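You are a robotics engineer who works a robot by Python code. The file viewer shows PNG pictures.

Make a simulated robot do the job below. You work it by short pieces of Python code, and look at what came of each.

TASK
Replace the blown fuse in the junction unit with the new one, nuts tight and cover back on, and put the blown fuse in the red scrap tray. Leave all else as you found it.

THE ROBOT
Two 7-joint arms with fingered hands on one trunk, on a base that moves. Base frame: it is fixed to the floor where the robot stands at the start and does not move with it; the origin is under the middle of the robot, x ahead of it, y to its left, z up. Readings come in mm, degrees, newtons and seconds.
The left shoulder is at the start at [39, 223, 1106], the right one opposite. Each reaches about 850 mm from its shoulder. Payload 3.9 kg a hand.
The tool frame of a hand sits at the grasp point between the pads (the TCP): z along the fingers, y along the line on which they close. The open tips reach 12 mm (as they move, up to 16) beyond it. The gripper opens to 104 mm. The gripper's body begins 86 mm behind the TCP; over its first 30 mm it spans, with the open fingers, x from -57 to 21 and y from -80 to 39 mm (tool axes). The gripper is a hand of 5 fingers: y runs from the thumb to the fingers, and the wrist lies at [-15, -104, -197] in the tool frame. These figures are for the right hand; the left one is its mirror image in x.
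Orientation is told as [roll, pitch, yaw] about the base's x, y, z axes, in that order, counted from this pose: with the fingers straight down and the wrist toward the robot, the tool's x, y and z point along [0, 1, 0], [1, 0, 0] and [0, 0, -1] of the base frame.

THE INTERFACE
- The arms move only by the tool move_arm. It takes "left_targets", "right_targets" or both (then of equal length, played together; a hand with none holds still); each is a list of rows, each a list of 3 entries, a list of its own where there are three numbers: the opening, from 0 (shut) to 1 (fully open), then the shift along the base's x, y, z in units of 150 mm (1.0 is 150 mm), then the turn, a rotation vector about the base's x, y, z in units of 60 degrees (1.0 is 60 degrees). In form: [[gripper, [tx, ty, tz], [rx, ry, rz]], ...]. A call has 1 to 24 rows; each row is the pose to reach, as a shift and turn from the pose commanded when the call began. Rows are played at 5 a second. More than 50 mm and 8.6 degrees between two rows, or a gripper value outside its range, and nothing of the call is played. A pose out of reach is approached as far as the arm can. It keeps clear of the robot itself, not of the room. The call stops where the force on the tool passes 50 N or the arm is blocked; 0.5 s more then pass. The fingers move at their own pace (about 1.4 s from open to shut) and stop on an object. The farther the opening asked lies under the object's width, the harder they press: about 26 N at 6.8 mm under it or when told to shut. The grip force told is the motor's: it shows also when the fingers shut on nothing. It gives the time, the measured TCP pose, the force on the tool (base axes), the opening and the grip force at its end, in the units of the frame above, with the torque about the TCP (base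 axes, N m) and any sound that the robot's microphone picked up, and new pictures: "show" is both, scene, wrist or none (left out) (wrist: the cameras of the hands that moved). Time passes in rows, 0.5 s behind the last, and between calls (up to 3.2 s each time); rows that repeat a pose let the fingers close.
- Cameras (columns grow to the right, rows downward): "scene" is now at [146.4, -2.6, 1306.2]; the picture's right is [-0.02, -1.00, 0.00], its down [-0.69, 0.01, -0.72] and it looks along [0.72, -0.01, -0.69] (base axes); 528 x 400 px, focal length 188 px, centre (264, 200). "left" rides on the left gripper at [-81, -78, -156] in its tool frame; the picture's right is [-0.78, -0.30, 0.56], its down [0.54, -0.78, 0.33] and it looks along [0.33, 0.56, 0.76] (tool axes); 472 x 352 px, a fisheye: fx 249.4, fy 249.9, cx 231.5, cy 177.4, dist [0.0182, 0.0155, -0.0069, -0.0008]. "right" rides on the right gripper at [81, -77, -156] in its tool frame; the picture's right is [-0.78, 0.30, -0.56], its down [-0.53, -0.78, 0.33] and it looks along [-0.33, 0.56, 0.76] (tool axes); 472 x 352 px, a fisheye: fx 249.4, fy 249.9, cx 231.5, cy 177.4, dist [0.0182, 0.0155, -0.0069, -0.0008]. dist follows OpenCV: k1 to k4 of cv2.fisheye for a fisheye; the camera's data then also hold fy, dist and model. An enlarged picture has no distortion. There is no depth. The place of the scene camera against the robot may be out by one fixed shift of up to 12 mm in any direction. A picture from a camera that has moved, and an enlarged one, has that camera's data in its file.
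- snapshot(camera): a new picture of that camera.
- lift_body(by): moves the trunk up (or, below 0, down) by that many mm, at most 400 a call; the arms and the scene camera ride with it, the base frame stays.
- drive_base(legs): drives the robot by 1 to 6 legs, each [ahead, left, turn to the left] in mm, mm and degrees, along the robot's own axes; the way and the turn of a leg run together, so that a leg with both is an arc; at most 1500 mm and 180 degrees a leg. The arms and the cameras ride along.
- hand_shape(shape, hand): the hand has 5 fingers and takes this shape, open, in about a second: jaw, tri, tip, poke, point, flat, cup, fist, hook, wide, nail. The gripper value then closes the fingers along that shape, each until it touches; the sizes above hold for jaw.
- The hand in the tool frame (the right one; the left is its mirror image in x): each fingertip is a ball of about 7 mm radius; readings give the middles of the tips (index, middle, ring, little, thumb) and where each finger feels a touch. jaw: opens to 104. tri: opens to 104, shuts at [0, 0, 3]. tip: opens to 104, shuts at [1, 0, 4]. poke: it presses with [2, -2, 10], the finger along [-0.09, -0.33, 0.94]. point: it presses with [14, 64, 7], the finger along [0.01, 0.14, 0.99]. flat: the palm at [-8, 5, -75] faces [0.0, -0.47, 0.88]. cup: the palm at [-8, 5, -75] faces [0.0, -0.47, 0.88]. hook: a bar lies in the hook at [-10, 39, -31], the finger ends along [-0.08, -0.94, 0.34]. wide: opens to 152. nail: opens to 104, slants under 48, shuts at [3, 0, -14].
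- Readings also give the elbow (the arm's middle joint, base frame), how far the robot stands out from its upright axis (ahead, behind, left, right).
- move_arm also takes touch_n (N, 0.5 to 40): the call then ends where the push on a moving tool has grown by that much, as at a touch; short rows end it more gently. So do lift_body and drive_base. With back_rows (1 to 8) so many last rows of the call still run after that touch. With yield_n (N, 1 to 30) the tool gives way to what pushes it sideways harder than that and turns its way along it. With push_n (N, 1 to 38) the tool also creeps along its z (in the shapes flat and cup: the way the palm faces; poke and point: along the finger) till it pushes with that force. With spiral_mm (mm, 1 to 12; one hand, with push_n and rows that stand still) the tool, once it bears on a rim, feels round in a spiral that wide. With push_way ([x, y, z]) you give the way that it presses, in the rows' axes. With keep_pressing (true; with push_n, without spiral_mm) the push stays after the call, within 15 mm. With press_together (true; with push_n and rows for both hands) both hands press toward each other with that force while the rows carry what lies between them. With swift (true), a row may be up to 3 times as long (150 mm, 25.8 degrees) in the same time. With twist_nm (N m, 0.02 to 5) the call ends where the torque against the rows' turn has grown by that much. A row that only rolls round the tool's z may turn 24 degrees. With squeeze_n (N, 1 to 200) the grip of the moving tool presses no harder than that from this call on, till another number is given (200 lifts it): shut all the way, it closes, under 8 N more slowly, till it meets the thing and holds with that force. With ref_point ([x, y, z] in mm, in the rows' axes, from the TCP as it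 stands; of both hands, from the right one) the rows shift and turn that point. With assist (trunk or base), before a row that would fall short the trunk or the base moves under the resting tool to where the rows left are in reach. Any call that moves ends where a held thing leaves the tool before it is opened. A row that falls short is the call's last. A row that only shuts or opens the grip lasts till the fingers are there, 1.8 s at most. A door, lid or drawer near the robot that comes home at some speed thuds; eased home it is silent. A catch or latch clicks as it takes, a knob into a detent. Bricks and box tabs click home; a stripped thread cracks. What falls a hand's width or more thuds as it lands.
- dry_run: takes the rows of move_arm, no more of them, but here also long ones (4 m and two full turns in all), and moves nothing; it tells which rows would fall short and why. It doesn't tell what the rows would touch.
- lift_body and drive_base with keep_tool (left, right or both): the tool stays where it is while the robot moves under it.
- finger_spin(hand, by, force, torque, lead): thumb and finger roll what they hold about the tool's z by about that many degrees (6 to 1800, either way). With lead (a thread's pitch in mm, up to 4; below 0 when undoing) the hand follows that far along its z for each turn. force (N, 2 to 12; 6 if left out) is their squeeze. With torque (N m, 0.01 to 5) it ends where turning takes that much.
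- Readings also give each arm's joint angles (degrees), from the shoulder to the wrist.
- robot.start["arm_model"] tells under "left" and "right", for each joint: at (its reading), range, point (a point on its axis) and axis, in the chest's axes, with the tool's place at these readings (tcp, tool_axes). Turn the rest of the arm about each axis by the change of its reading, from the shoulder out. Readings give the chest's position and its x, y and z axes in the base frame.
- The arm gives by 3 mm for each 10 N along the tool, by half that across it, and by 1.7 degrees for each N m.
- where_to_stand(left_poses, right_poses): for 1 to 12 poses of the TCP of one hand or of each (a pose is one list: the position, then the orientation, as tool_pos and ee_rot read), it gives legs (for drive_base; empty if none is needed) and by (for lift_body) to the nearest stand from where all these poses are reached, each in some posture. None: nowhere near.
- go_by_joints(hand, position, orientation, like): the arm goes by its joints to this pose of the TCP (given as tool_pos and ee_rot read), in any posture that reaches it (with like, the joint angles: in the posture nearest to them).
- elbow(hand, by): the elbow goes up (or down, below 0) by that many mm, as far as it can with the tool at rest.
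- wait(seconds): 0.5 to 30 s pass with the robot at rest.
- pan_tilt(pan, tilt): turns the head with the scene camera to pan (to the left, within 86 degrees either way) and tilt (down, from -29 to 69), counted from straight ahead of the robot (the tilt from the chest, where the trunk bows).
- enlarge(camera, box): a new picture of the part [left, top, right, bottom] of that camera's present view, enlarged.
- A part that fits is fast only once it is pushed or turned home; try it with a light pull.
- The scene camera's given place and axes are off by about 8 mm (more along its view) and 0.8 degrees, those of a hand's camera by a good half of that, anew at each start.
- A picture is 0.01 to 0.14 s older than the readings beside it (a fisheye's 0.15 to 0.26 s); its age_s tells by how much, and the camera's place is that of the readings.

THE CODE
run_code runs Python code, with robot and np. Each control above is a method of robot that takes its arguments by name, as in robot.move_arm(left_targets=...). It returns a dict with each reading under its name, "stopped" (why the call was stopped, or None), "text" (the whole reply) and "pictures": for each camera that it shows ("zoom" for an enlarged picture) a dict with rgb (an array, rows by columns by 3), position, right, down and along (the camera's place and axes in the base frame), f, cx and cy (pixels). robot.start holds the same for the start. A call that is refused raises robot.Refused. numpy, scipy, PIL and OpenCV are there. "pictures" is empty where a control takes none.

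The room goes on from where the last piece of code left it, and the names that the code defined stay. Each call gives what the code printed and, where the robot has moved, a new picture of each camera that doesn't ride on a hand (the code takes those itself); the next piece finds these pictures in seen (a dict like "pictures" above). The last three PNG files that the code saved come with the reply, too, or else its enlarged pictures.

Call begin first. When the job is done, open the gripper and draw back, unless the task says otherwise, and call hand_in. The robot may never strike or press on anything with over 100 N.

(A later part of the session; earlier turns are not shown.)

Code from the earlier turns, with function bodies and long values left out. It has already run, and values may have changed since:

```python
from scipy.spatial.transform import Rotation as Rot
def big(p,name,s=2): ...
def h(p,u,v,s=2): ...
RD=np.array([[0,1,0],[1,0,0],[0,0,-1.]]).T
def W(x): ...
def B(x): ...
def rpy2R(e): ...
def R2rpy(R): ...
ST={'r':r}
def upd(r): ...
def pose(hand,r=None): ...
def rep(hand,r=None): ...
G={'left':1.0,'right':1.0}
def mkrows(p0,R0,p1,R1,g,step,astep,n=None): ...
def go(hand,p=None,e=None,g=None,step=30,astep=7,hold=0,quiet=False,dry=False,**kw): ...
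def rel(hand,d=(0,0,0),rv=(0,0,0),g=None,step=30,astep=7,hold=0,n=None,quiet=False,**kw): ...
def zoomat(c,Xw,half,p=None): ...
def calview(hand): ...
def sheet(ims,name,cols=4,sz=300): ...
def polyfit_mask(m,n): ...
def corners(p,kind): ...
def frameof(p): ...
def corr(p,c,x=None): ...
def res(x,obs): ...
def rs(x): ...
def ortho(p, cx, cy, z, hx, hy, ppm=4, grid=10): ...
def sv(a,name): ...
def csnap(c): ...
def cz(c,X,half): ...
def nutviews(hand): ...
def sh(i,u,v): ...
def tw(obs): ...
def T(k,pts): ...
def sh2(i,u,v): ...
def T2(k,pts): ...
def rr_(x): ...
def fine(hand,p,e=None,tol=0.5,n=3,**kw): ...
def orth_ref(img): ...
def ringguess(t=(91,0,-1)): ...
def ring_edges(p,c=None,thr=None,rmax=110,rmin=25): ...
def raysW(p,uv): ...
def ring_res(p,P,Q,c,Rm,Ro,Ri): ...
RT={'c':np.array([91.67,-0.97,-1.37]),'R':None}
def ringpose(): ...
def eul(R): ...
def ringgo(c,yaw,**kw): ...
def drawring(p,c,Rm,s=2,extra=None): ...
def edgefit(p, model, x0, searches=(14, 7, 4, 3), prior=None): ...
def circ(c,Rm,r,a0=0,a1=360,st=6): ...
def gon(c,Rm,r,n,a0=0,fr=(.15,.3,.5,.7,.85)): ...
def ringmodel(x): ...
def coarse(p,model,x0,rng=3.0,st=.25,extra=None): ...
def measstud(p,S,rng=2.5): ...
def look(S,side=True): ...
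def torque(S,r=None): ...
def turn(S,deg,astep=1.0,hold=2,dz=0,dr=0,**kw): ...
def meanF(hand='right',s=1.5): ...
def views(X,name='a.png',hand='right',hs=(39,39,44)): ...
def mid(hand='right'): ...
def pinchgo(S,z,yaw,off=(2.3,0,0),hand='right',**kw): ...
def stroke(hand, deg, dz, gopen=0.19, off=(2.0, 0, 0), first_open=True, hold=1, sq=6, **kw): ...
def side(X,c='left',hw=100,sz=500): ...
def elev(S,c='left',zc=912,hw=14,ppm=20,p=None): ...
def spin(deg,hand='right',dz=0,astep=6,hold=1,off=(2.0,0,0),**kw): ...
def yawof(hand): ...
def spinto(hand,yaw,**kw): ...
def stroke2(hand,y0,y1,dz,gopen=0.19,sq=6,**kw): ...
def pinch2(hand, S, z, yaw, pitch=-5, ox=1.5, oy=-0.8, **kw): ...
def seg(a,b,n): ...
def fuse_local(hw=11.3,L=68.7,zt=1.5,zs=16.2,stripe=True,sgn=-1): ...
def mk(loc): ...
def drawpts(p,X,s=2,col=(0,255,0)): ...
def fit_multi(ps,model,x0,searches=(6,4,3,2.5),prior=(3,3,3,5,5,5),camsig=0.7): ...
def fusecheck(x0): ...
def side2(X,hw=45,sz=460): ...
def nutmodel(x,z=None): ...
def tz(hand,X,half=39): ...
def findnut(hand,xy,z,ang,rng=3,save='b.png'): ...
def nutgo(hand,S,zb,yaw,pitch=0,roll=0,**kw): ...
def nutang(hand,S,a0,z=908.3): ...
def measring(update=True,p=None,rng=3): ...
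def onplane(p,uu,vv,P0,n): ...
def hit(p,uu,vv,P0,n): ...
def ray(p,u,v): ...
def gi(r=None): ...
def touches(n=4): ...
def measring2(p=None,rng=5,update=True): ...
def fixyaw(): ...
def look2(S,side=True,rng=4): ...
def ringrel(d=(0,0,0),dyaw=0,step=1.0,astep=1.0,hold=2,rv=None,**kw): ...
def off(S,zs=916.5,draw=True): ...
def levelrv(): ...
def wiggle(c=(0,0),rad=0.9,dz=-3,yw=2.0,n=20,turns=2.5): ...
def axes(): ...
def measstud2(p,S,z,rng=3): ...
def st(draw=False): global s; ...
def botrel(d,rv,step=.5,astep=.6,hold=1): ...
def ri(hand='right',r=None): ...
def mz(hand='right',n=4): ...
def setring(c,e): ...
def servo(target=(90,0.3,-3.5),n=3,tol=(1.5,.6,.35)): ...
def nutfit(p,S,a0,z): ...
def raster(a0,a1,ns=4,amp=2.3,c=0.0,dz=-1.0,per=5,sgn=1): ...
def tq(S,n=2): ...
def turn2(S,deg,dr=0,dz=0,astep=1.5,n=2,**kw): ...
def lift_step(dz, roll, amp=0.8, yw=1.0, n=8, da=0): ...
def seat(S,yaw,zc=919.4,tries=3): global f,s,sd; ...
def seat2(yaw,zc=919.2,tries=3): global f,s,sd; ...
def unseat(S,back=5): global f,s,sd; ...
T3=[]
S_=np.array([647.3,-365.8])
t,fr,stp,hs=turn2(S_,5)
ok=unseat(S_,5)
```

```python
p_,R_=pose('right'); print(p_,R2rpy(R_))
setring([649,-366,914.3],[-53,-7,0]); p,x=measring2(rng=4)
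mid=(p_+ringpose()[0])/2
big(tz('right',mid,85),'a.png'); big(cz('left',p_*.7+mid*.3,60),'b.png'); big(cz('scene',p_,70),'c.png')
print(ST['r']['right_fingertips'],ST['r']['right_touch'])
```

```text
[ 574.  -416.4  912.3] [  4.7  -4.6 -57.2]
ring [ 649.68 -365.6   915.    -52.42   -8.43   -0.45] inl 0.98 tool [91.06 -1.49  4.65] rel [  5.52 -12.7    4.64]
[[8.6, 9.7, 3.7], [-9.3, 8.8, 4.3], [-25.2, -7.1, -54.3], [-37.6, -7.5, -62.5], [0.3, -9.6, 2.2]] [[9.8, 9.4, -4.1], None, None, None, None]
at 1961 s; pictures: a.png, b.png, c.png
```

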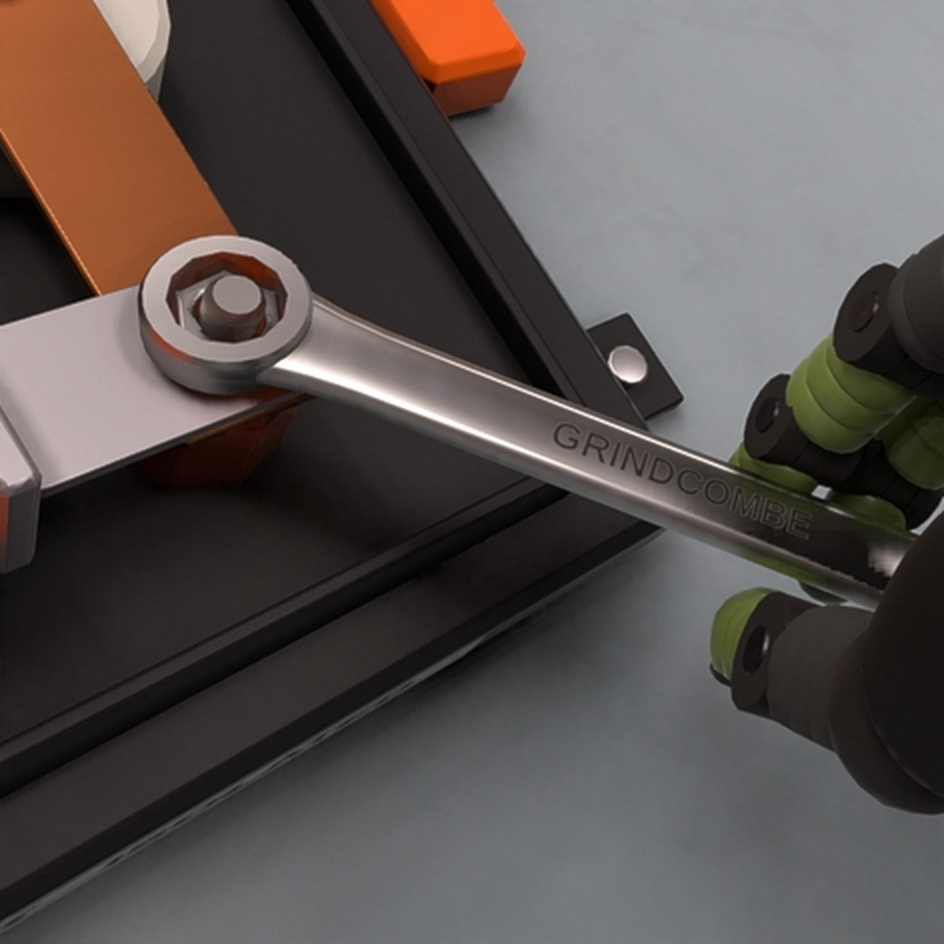

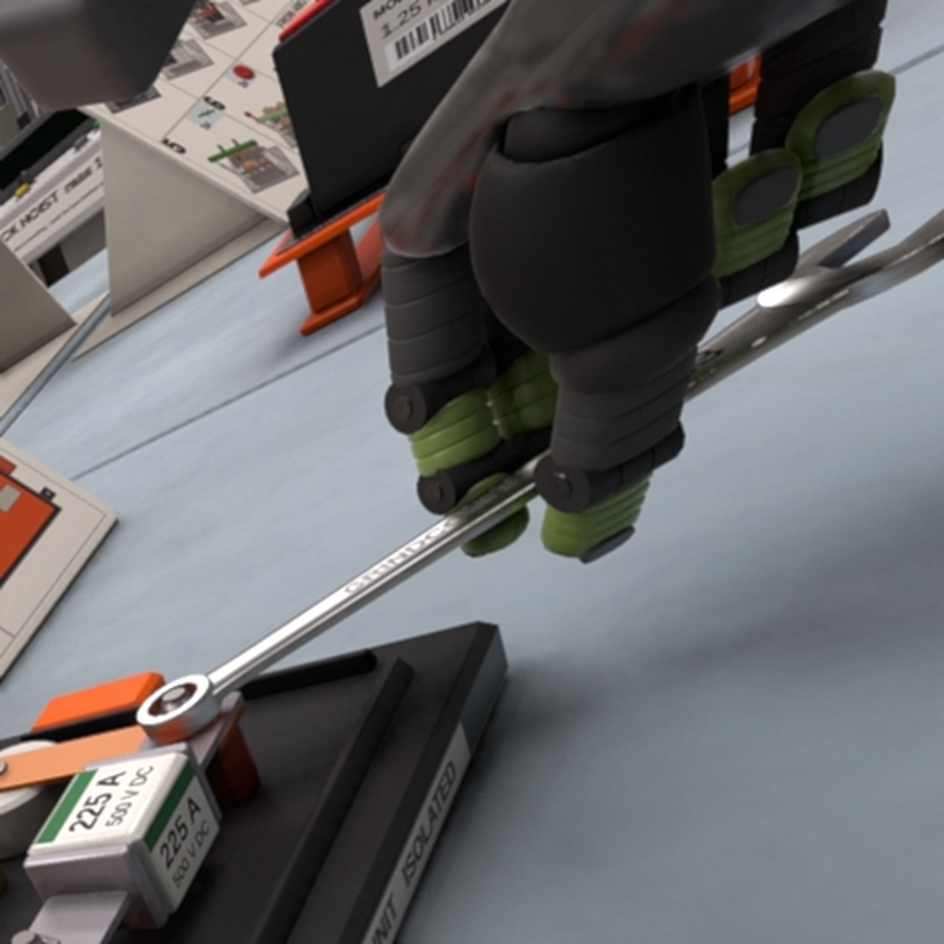

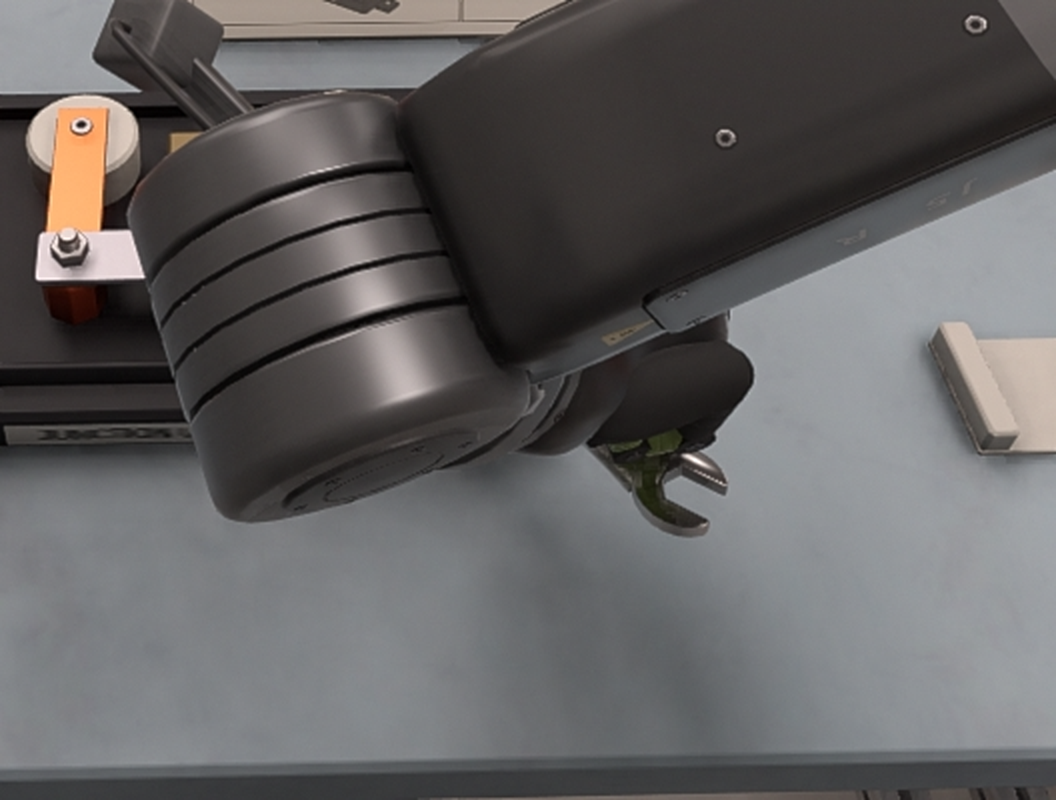

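```python
def ringw():
    upd(robot.wait(seconds=.5)); 
    e=RW_last[3:6]; setring(RW_last[:3],e); p,x=measring2(rng=3); return p,x
RW_last=x.copy()
for k in range(6):
    r=rel('right',[0,0,-5],step=1.3,hold=1,quiet=True)
    RW_last[4]+=2.5
    p,x=ringw(); RW_last=x.copy(); r=ST['r']
    print('   z',pose('right')[0][2],'F',W(r['right_mean force']),r.get('right_touch'))
    if not r.get('right_touch') or not any(r['right_touch']): break
    if x[4]>6: break
p_,R_=pose('right'); mid=(p_+ringpose()[0])/2
big(tz('right',mid,85),'a.png'); big(cz('left',p_*.5+mid*.5,60),'b.png')
```

```text
ring [ 650.4  -366.48  913.46  -53.05   -5.69    1.01] inl 0.97 tool [91.14 -1.02  0.4 ] rel [  4.54 -10.03   6.  ]
   z 906.5 F [ 1.1  -1.64 -0.7 ] [[8.8, 8.2, -5.7], None, None, None, None]
ring [ 648.26 -365.57  913.56  -53.87   -1.81    0.8 ] inl 0.91 tool [91.17  0.   -4.84] rel [ 3.38 -6.23  5.77]
   z 901.3 F [-0.01 -0.06 -0.89] [[10.2, 6.8, -4.0], None, None, None, [0.5, -6.4, -6.4]]
ring [ 648.86 -365.97  913.95  -54.37    2.81    0.67] inl 0.97 tool [91.34  0.28 -9.33] rel [ 2.49 -1.67  5.57]
   z 897.2 F [ 0.51 -0.49 -0.9 ] [[7.9, 7.6, -4.3], None, None, None, [0.2, -5.9, -6.0]]
ring [ 647.99 -367.32  914.19  -53.91    3.9     0.63] inl 0.97 tool [ 91.44   0.94 -14.14] rel [ 2.85 -0.54  5.57]
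   z 892.6 F [ 0.34 -0.6   0.15] [[9.4, 7.7, -7.6], None, None, None, None]
ring [ 647.34 -365.17  913.25  -52.31    5.55    0.43] inl 0.91 tool [ 92.09   1.2  -18.96] rel [4.3  1.24 5.49]
   z 886.8 F [ 0.59 -0.41 -0.21] [[9.2, 9.5, -8.6], None, None, None, None]
ring [ 647.36 -366.06  913.81  -51.55    6.8     0.48] inl 0.89 tool [ 91.98   2.63 -23.44] rel [4.95 2.54 5.51]
   z 882.8 F [ 0.79 -0.64  0.2 ] [[9.0, 10.7, -11.3], None, None, None, None]
at 1972 s; pictures: scene, a.png, b.png
```

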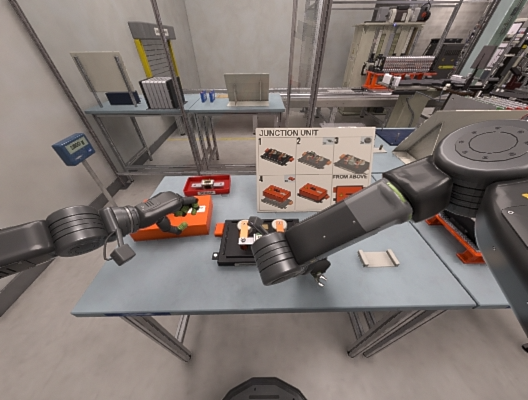

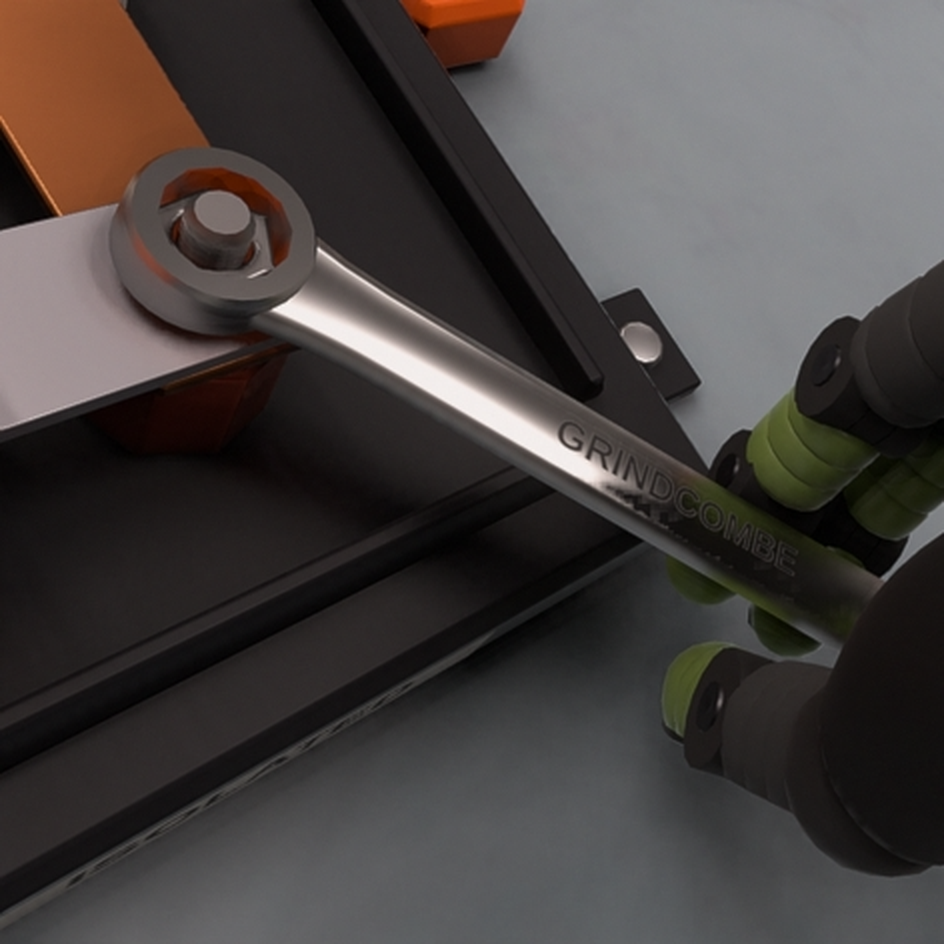

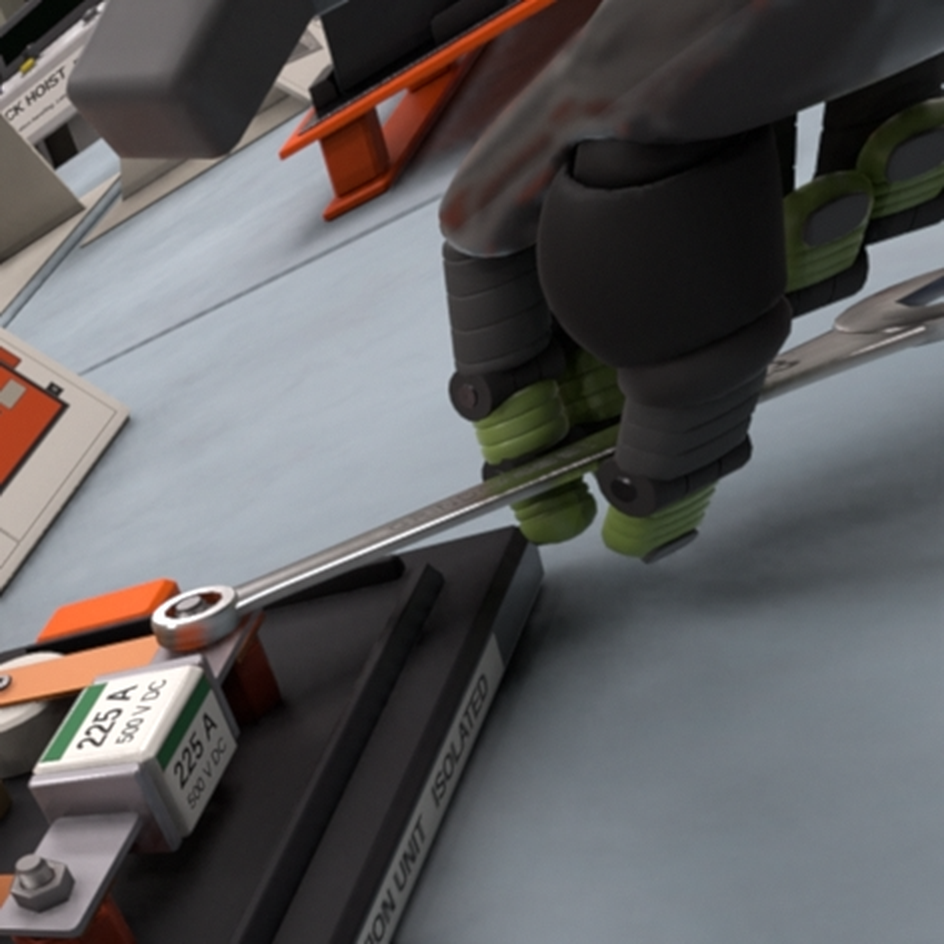

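```python
p_,R_=pose('right'); r=rel('right',R_@np.array([0,3.0,0]),step=.7,hold=2,quiet=True)
for k in range(3):
    upd(robot.wait(seconds=2)); p,x=ringw(); RW_last=x.copy(); r=ST['r']; print('   F',W(r['right_mean force']),r.get('right_touch'))
```

```text
ring [ 647.75 -366.72  913.45  -50.96    8.33    0.44] inl 0.95 tool [ 91.92  -0.64 -23.46] rel [5.37 4.13 5.71]
   F [ 0.08 -0.16 -0.1 ] None
ring [ 647.57 -366.6   913.75  -51.26    8.44    0.63] inl 0.94 tool [ 91.85  -0.81 -23.78] rel [5.07 4.22 5.88]
   F [-0.17 -0.22 -0.24] None
ring [ 647.62 -366.65  913.65  -51.11    8.32    0.44] inl 0.96 tool [ 91.86  -0.75 -23.68] rel [5.22 4.11 5.7 ]
   F [ 0.28 -0.19  0.36] None
at 1981 s; pictures: scene, 2560_zoom.png, 2564_zoom.png, 2568_zoom.png
```

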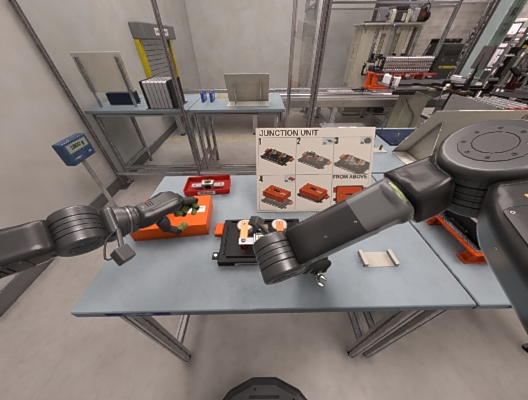

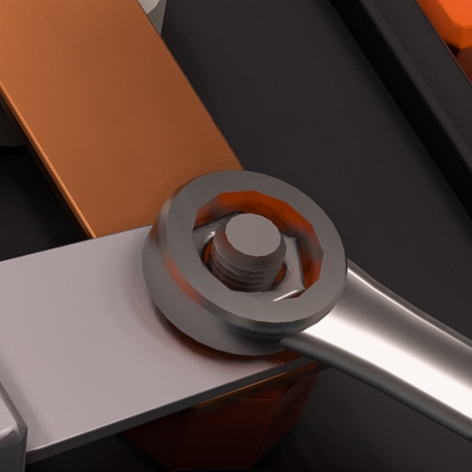

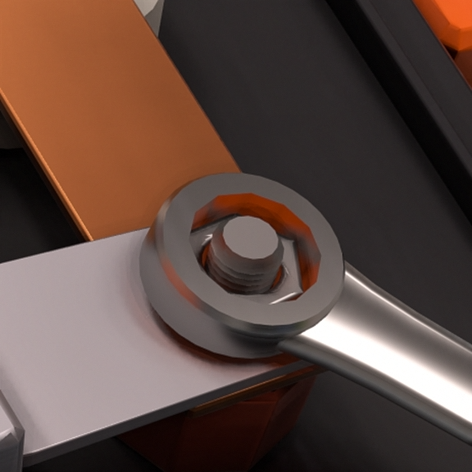

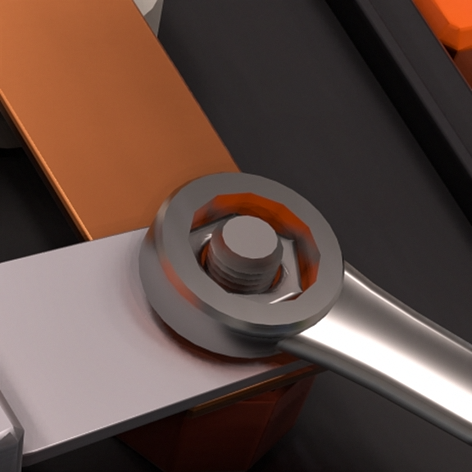

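```python
r=rel('right',g=0.27,hold=5,squeeze_n=200,quiet=True); gi()
p,x=ringw(); RW_last=x.copy()
def gripgoal(x,L,pre=2.0,zoff=-3.6):
    # x: ring pose in W; handle direction is the fitted yaw less 2.2 deg
    Rsp=Rot.from_euler('ZXY',[x[3]-2.2,x[4],x[5]],degrees=True).as_matrix()
    tcp=x[:3]-(Rsp@RD)@np.array([L,0.3,zoff])
    return tcp,Rot.from_euler('ZXY',[x[3]-2.2,x[4]+pre,x[5]-2.3],degrees=True).as_matrix()@RD
tcp,Rt=gripgoal(x,67,pre=0); print(tcp,R2rpy(Rt),pose('right')[0])
p_,R_=pose('right')
t1,_=gripgoal(x,91,pre=0)
r=go('right',t1,Rt,step=3,astep=1.5,quiet=True,touch_n=2); gi()
if not r['stopped']:
    r=go('right',tcp,Rt,step=4,hold=2,quiet=True,touch_n=2); gi()
p,x=ringw(); RW_last=x.copy()
e=eul(RD@RT['R']); print('plane at grip',RT['c'][2]+RT['c'][0]*np.radians(e[1]),'y at grip',RT['c'][1]+RT['c'][0]*np.radians(e[0]-2.2))
p_,R_=pose('right'); mid=(p_+ringpose()[0])/2
big(tz('right',mid,70),'a.png'); big(cz('left',mid,60),'b.png')
```

```text
stop None w 26.5 gf 0.0 [[8.3, 20.9, 3.9], [-10.1, 21.2, 3.7], [0.2, -22.7, 2.7]] []
ring [ 647.62 -366.65  913.64  -50.93    8.38    0.49] inl 0.95 tool [ 91.86  -0.75 -23.66] rel [5.39 4.18 5.77]
[ 594.82 -405.84  900.32] [  8.38  -1.79 -53.39] [ 574.2  -418.14  882.7 ]
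stop None w 26.5 gf 0.2 [[8.3, 20.9, 3.9], [-10.1, 21.2, 3.7], [0.2, -22.7, 2.7]] []
stop None w 26.5 gf 0.1 [[8.3, 20.9, 3.9], [-10.1, 21.2, 3.7], [0.2, -22.7, 2.7]] []
ring [ 647.25 -367.03  914.37  -51.32    7.98    0.66] inl 0.97 tool [66.79  0.82 -4.11] rel [ 1.71 -0.56  2.74]
plane at grip -4.760760607577635 y at grip 0.24793066021761723
at 1987 s; pictures: scene, a.png, b.png
```

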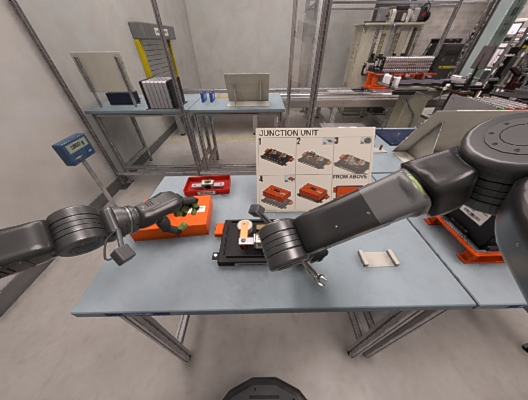

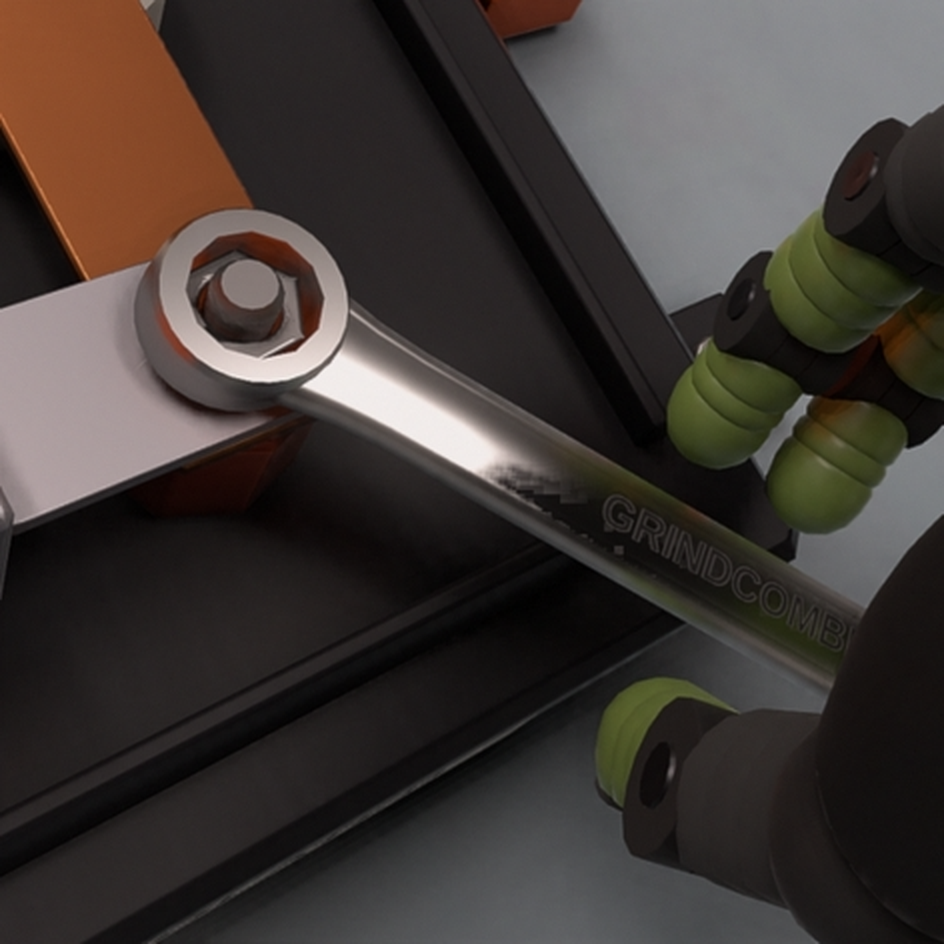

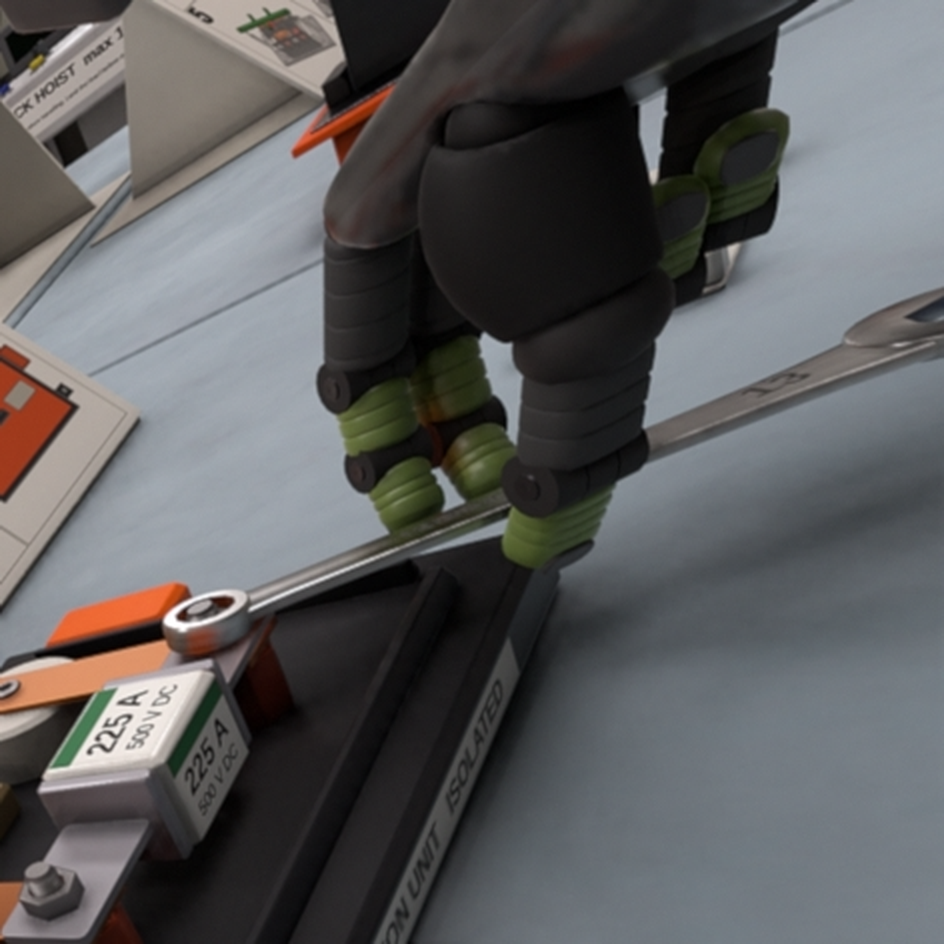

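```python
f,sd=axes()
r=rel('right',[0,0,0.6],-2.2*sd,step=1,astep=1,hold=2,quiet=True)
p,x=ringw(); e=eul(RD@RT['R']); print('plane at grip',RT['c'][2]+RT['c'][0]*np.radians(e[1]))
r=rel('right',g=0.17,hold=3,squeeze_n=8,quiet=True)
r=rel('right',g=0.12,hold=3,squeeze_n=8,quiet=True); gi(); touches(6); p,x=ringw(); RW_last=x.copy()
```

```text
ring [ 647.43 -367.23  914.49  -51.63    7.85    0.72] inl 1.00 tool [66.11  1.08 -6.85] rel [1.33 1.59 2.49]
plane at grip -5.017845876460946
stop None w 13.4 gf 3.7 [[7.9, 13.1, 3.3], [-9.5, 12.7, 3.1], [0.3, -11.7, 1.8]] ['right_touch: [[8.2, 7.4, 2.9], [-8.6, 7.4, 2.9], -, -, [0.1, -6.4, 3.4]]']
touch [[7.8, 6.0, 2.9], [-8.9, 6.8, 3.0], [0.1, -7.2, 3.7]] tips [[8.2, 13.2, 3.8], [-8.2, 12.9, 4.0], [-0.3, -13.1, 3.0]] w 12.0 gf 0.6 F [-0.21  0.26  0.06] None
ring [ 647.21 -367.24  914.95  -51.03    9.08    0.58] inl 0.99 tool [66.12  1.08 -7.01] rel [1.89 2.84 2.41]
at 1995 s; pictures: scene, 2587_zoom.png, 2598_zoom.png
```

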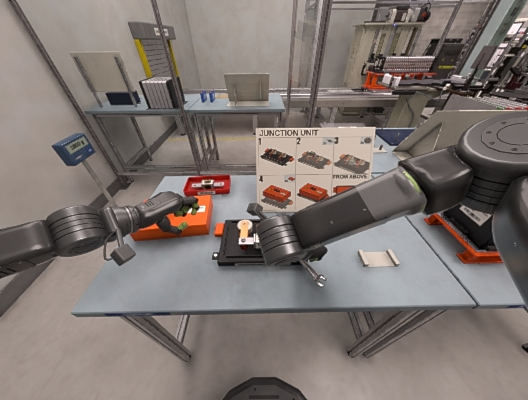

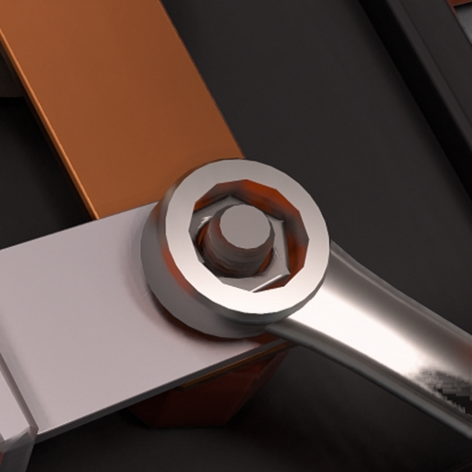

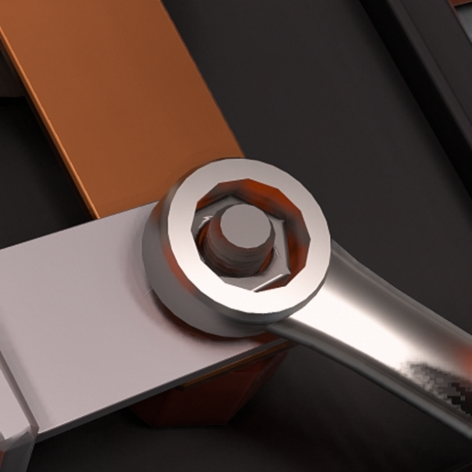

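```python
r=rel('right',g=0.17,hold=2,quiet=True)
r=rel('right',[0,0,0.3],-2.5*f,astep=1,hold=2,quiet=True)
r=rel('right',g=0.115,hold=3,squeeze_n=8,quiet=True); touches(6)
p,x=ringw(); RW_last=x.copy()
```

```text
touch [[8.6, 6.4, 2.9], [-9.0, 7.1, 4.1], [0.7, -6.8, 3.3]] tips [[8.6, 12.8, 3.7], [-9.2, 12.3, 4.1], [0.0, -13.4, 3.3]] w 10.9 gf 0.0 F [0.15 0.1  0.53] None
ring [ 646.93 -366.11  915.83  -51.22    9.59    0.62] inl 0.97 tool [65.5   1.83 -6.58] rel [1.29 3.4  4.82]
at 2003 s; pictures: scene, 2611_zoom.png
```

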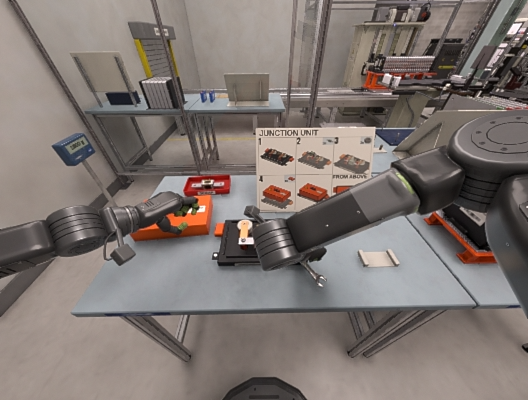

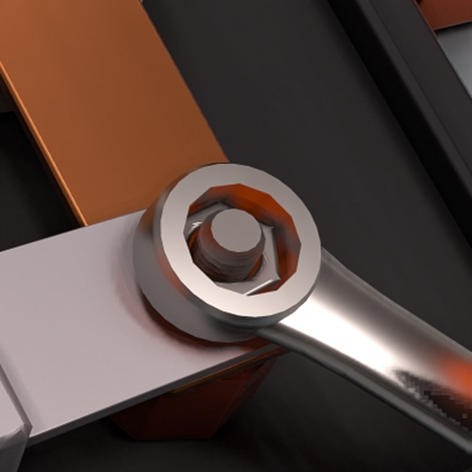

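```python
r=rel('right',g=0.04,hold=3,squeeze_n=18,quiet=True); gi()
p,x=measring2(rng=3); f,sd=axes(); s=np.array([647.3,-366.])
p_,R_=pose('right'); c,Rm=ringpose(); v=c-4.3*Rm[:,2]-p_
r=rel('right',[0,0,1.0],-(x[4]-1.0)*sd+np.array([0,0,-1.8]),astep=.8,hold=1,ref_point=B(v).tolist(),quiet=True)
x,a_,b_,F=st(False); gi()
def lift2(dz,roll,yw=1.6,ar=0.5,n=16,da=0):
    p,R=pose('right'); v=R@RT['c']; v[2]=0; f,sd=axes(); rows=[]
    for k in range(1,n+1):
        y=yw*np.sin(2*np.pi*k/8); Rz=Rot.from_euler('z',y,degrees=True); w=min(1,k/(n*.6))
        d=v-Rz.apply(v)+np.array([0,0,dz*w])+f*(da*w+ar*np.sin(2*np.pi*k/(16/3)))
        rv=(Rz*Rot.from_rotvec(sd*roll*w,degrees=True)).as_rotvec(degrees=True)
        rows.append([G['right'],(B(d)/150).tolist(),(B(rv)/60).tolist()])
    return upd(robot.move_arm(right_targets=rows+[rows[-1]],show='none'))
if x[2]<918.5:
    r=lift2(3.0,1.0,da=np.clip((F@f)*.25,-.7,.7)); x,a_,b_,F=st(True); gi()
```

```text
stop None w 9.8 gf 18.6 [[7.8, 11.0, 3.2], [-9.4, 12.1, 3.9], [0.0, -11.8, 1.6]] ['right_touch: [[7.8, 7.0, 2.6], [-9.0, 7.0, 4.0], -, -, [1.4, -6.2, 2.9]]']
ring [ 646.93 -366.2   915.86  -51.21    9.43    0.62] inl 1.00 tool [65.38  2.29 -6.7 ] rel [1.2  3.24 4.8 ]
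ring [ 647.76 -366.03  915.9   -52.77    1.32    0.91] inl 0.99 tool [66.31  2.24 -7.  ] rel [1.62 3.75 5.45]
  stud [ 647.77 -365.31] inl 1.00 bottom offset [ 0.06 -0.5 ] F [ 1.58  2.02 -0.72]
    => z 915.90 along -0.26 side 0.43 Fr 2.50 Fz -0.72
stop None w 9.7 gf 17.7 [[7.8, 11.0, 3.2], [-9.4, 12.1, 3.9], [0.0, -11.8, 1.6]] ['right_touch: [[8.3, 6.2, 2.6], [-9.3, 7.2, 3.6], -, -, [0.0, -5.7, 2.8]]']
ring [ 644.76 -363.38  921.58  -59.81   -1.     -0.52] inl 0.75 tool [64.82 -1.76 -8.72] rel [-6.51 -0.24  4.2 ]
  stud [ 647.81 -365.35] inl 0.93 bottom offset [ 0.77 -0.15] F [0.08 0.39 0.08]
    => z 921.58 along 0.51 side 0.60 Fr 0.31 Fz 0.08
stop None w 4.4 gf 0.2 [[9.4, 9.4, 4.1], [-9.5, 8.8, 3.2], [-0.5, -9.4, 2.5]] []
at 2010 s; pictures: scene, a.png
```

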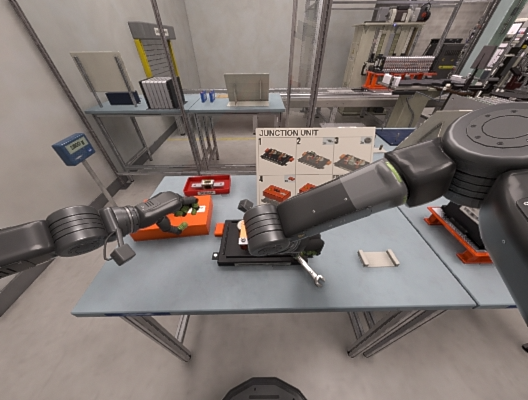

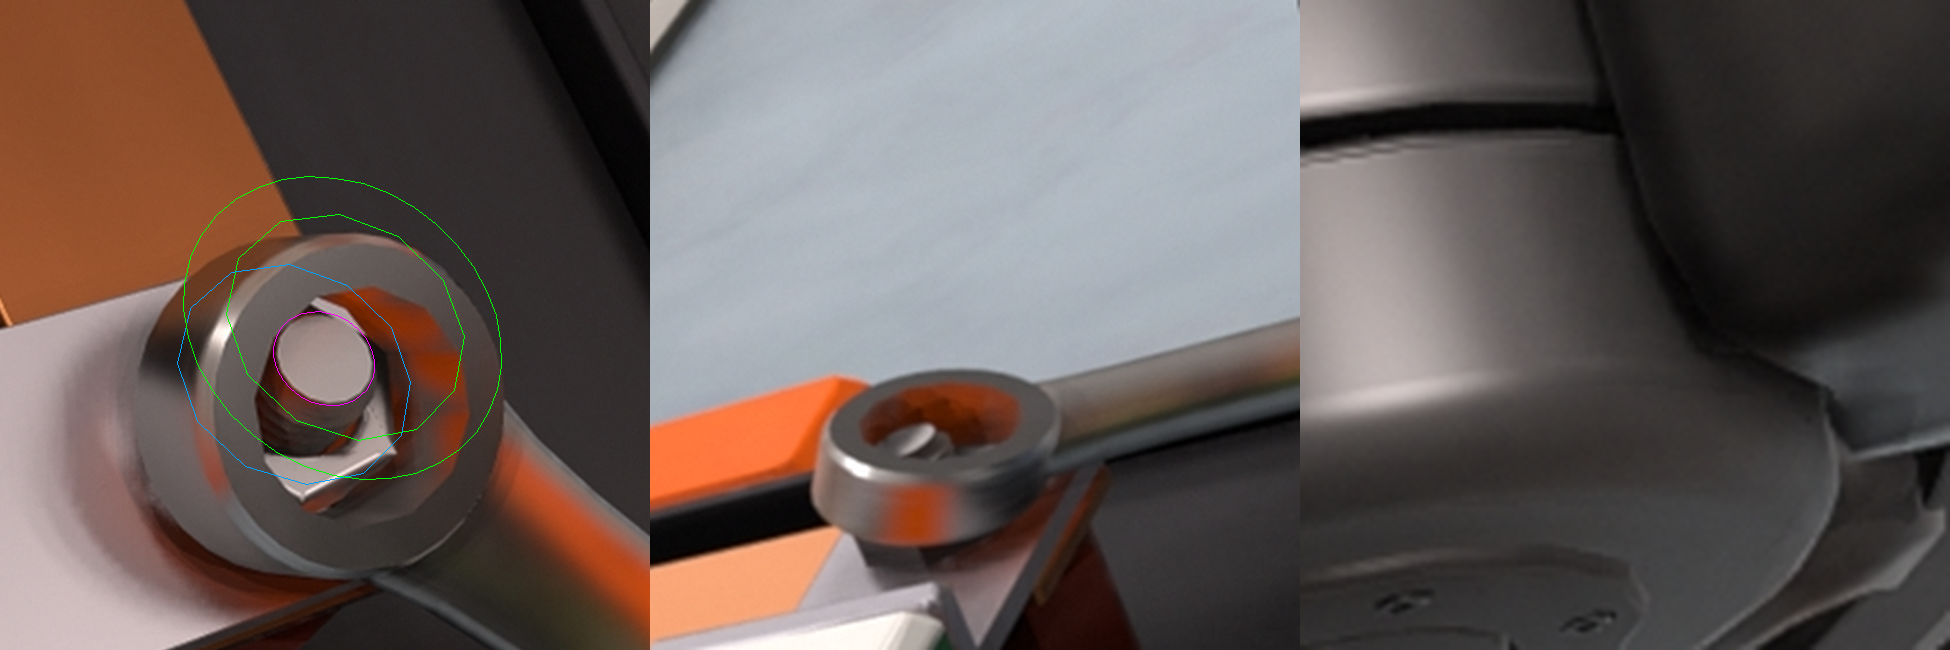

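```python
print([l for l in r['text'].split('\n') if 'heard' in l or 'stop' in l], r['stopped'])
r=rel('right',g=0.27,hold=4,squeeze_n=200,quiet=True); gi()
upd(robot.wait(seconds=.5))
X0=np.array([600,-400,890.])
VA=tz('right',X0,100); VB=cz('left',X0,100); VC=cz('scene',np.array([570,-430,870.]),90)
big(VA,'a.png'); big(VB,'b.png'); big(VC,'c.png')
```

```text
['stopped in row 11 (right hand): the held thing left the tool; the commanded pose is now the measured one'] stopped in row 11 (right hand): the held thing left the tool; the commanded pose is now the measured one
stop None w 28.9 gf 0.0 [[8.7, 21.6, 3.6], [-8.8, 21.2, 4.3], [-0.5, -22.2, 2.8]] []
at 2013 s; pictures: scene, a.png, b.png, c.png
```

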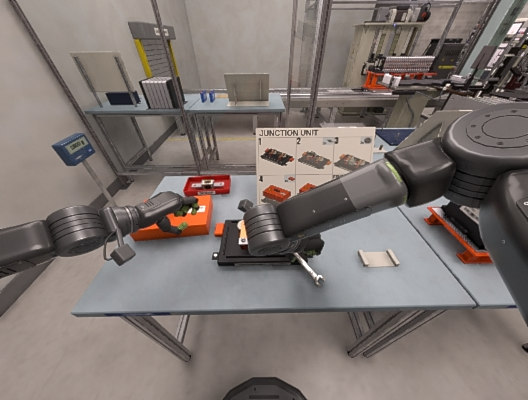

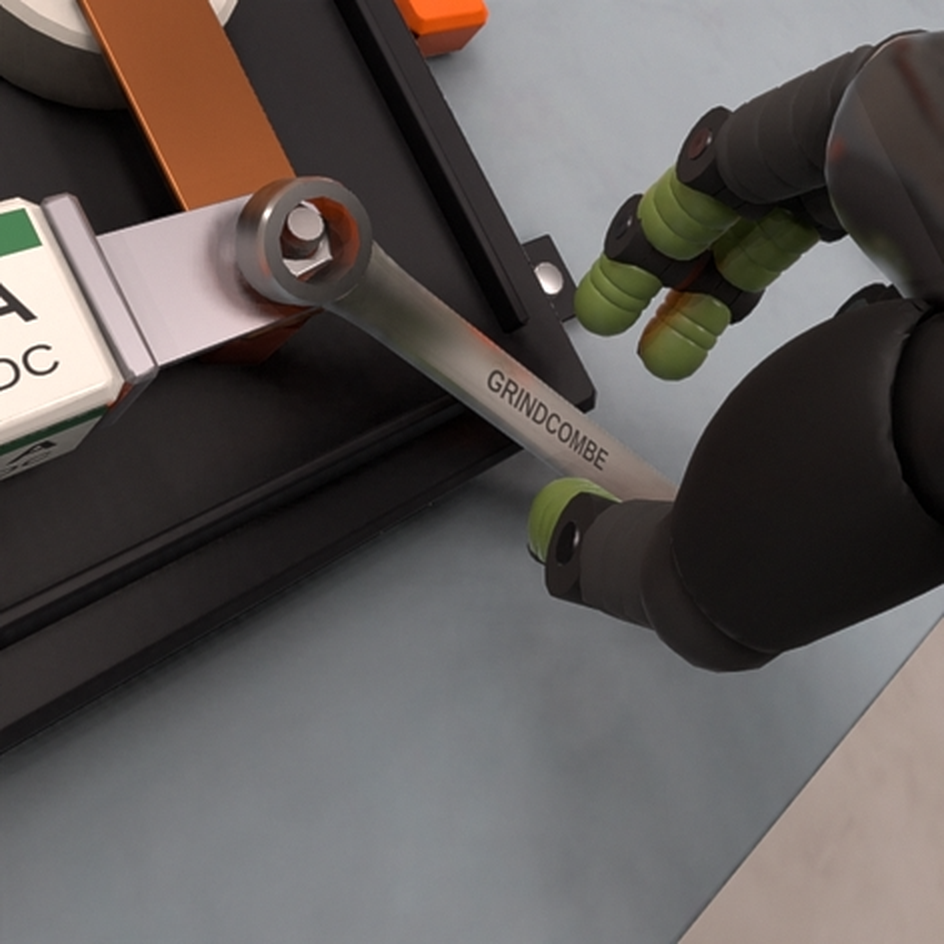

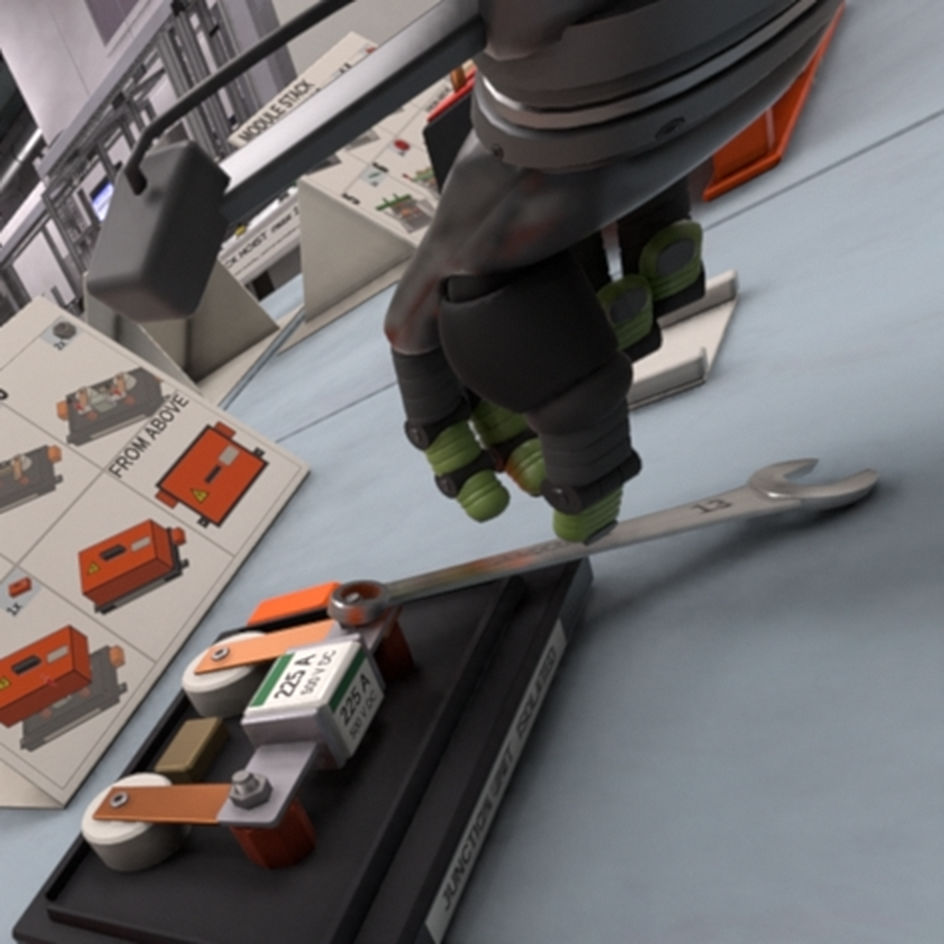

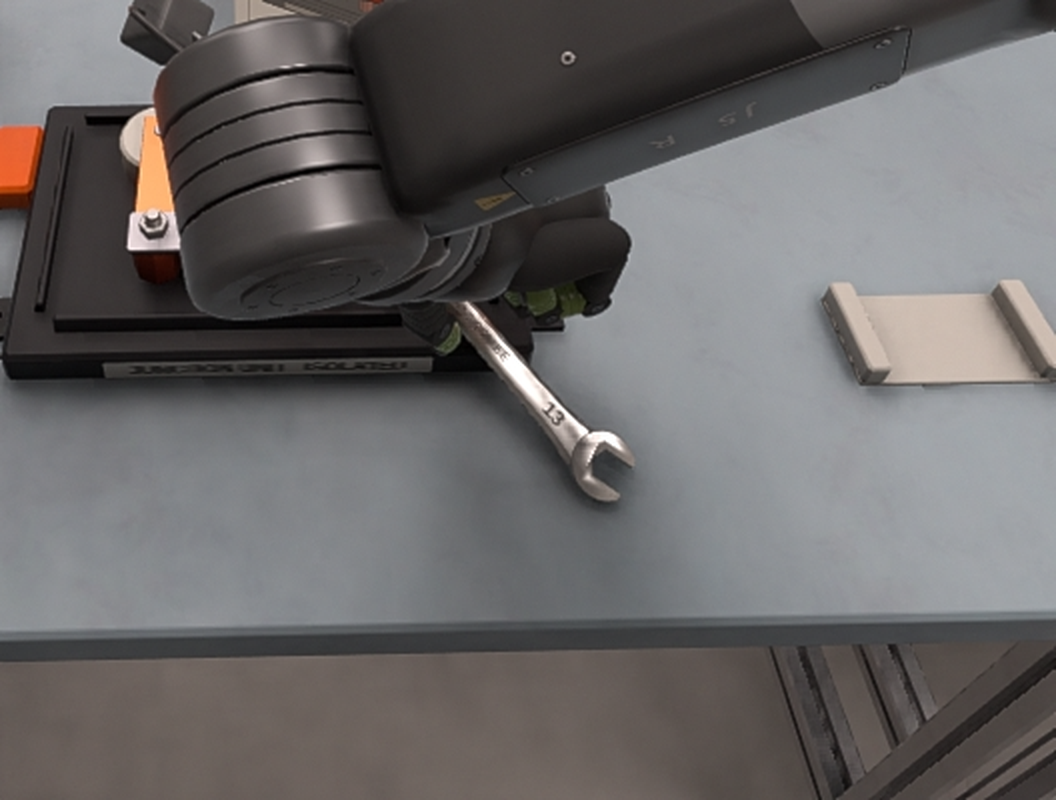

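```python
for nm,(a,b) in dict(E=((600,459),None),).items(): pass
q=tz('right',np.array([646,-367,916.]),39); best=None
for tl in (18,23):
  for rl in (-6,0,6):
    for yw_ in (-54,-47):
        x0=np.r_[645.0,-368.0,917,yw_,tl,rl]
        x=coarse(q,ringmodel,x0,3,.5)
        for k in range(2): x,qq=edgefit(q,ringmodel,x,(6,4,3,2.5) if k==0 else (3,2.5),prior=[5,5,5,5,5,5])
        if best is None or qq>best[1]: best=(x,qq)
x,qq=best; print(x,qq); RW_last=x.copy()
sv(drawring(q,x[:3],Rot.from_euler('ZXY',x[3:6],degrees=True).as_matrix()),'a.png')
print('13',tw([h(VB,712,505),h(VC,555,414)]),'E',tw([h(VA,600,459),h(VC,503,355)]),'notch',tw([h(VB,785,482),h(VC,597,457)]))
```

```text
[ 643.91 -365.71  917.78  -46.97   20.2   -14.01] 0.875
13 (array([ 562.64, -440.92,  870.34]), [0.2, 0.2]) E (array([ 584.38, -418.91,  886.79]), [0.9, 0.9]) notch (array([ 547.5 , -458.59,  861.48]), [0.9, 0.9])
at 2013 s; pictures: a.png
```

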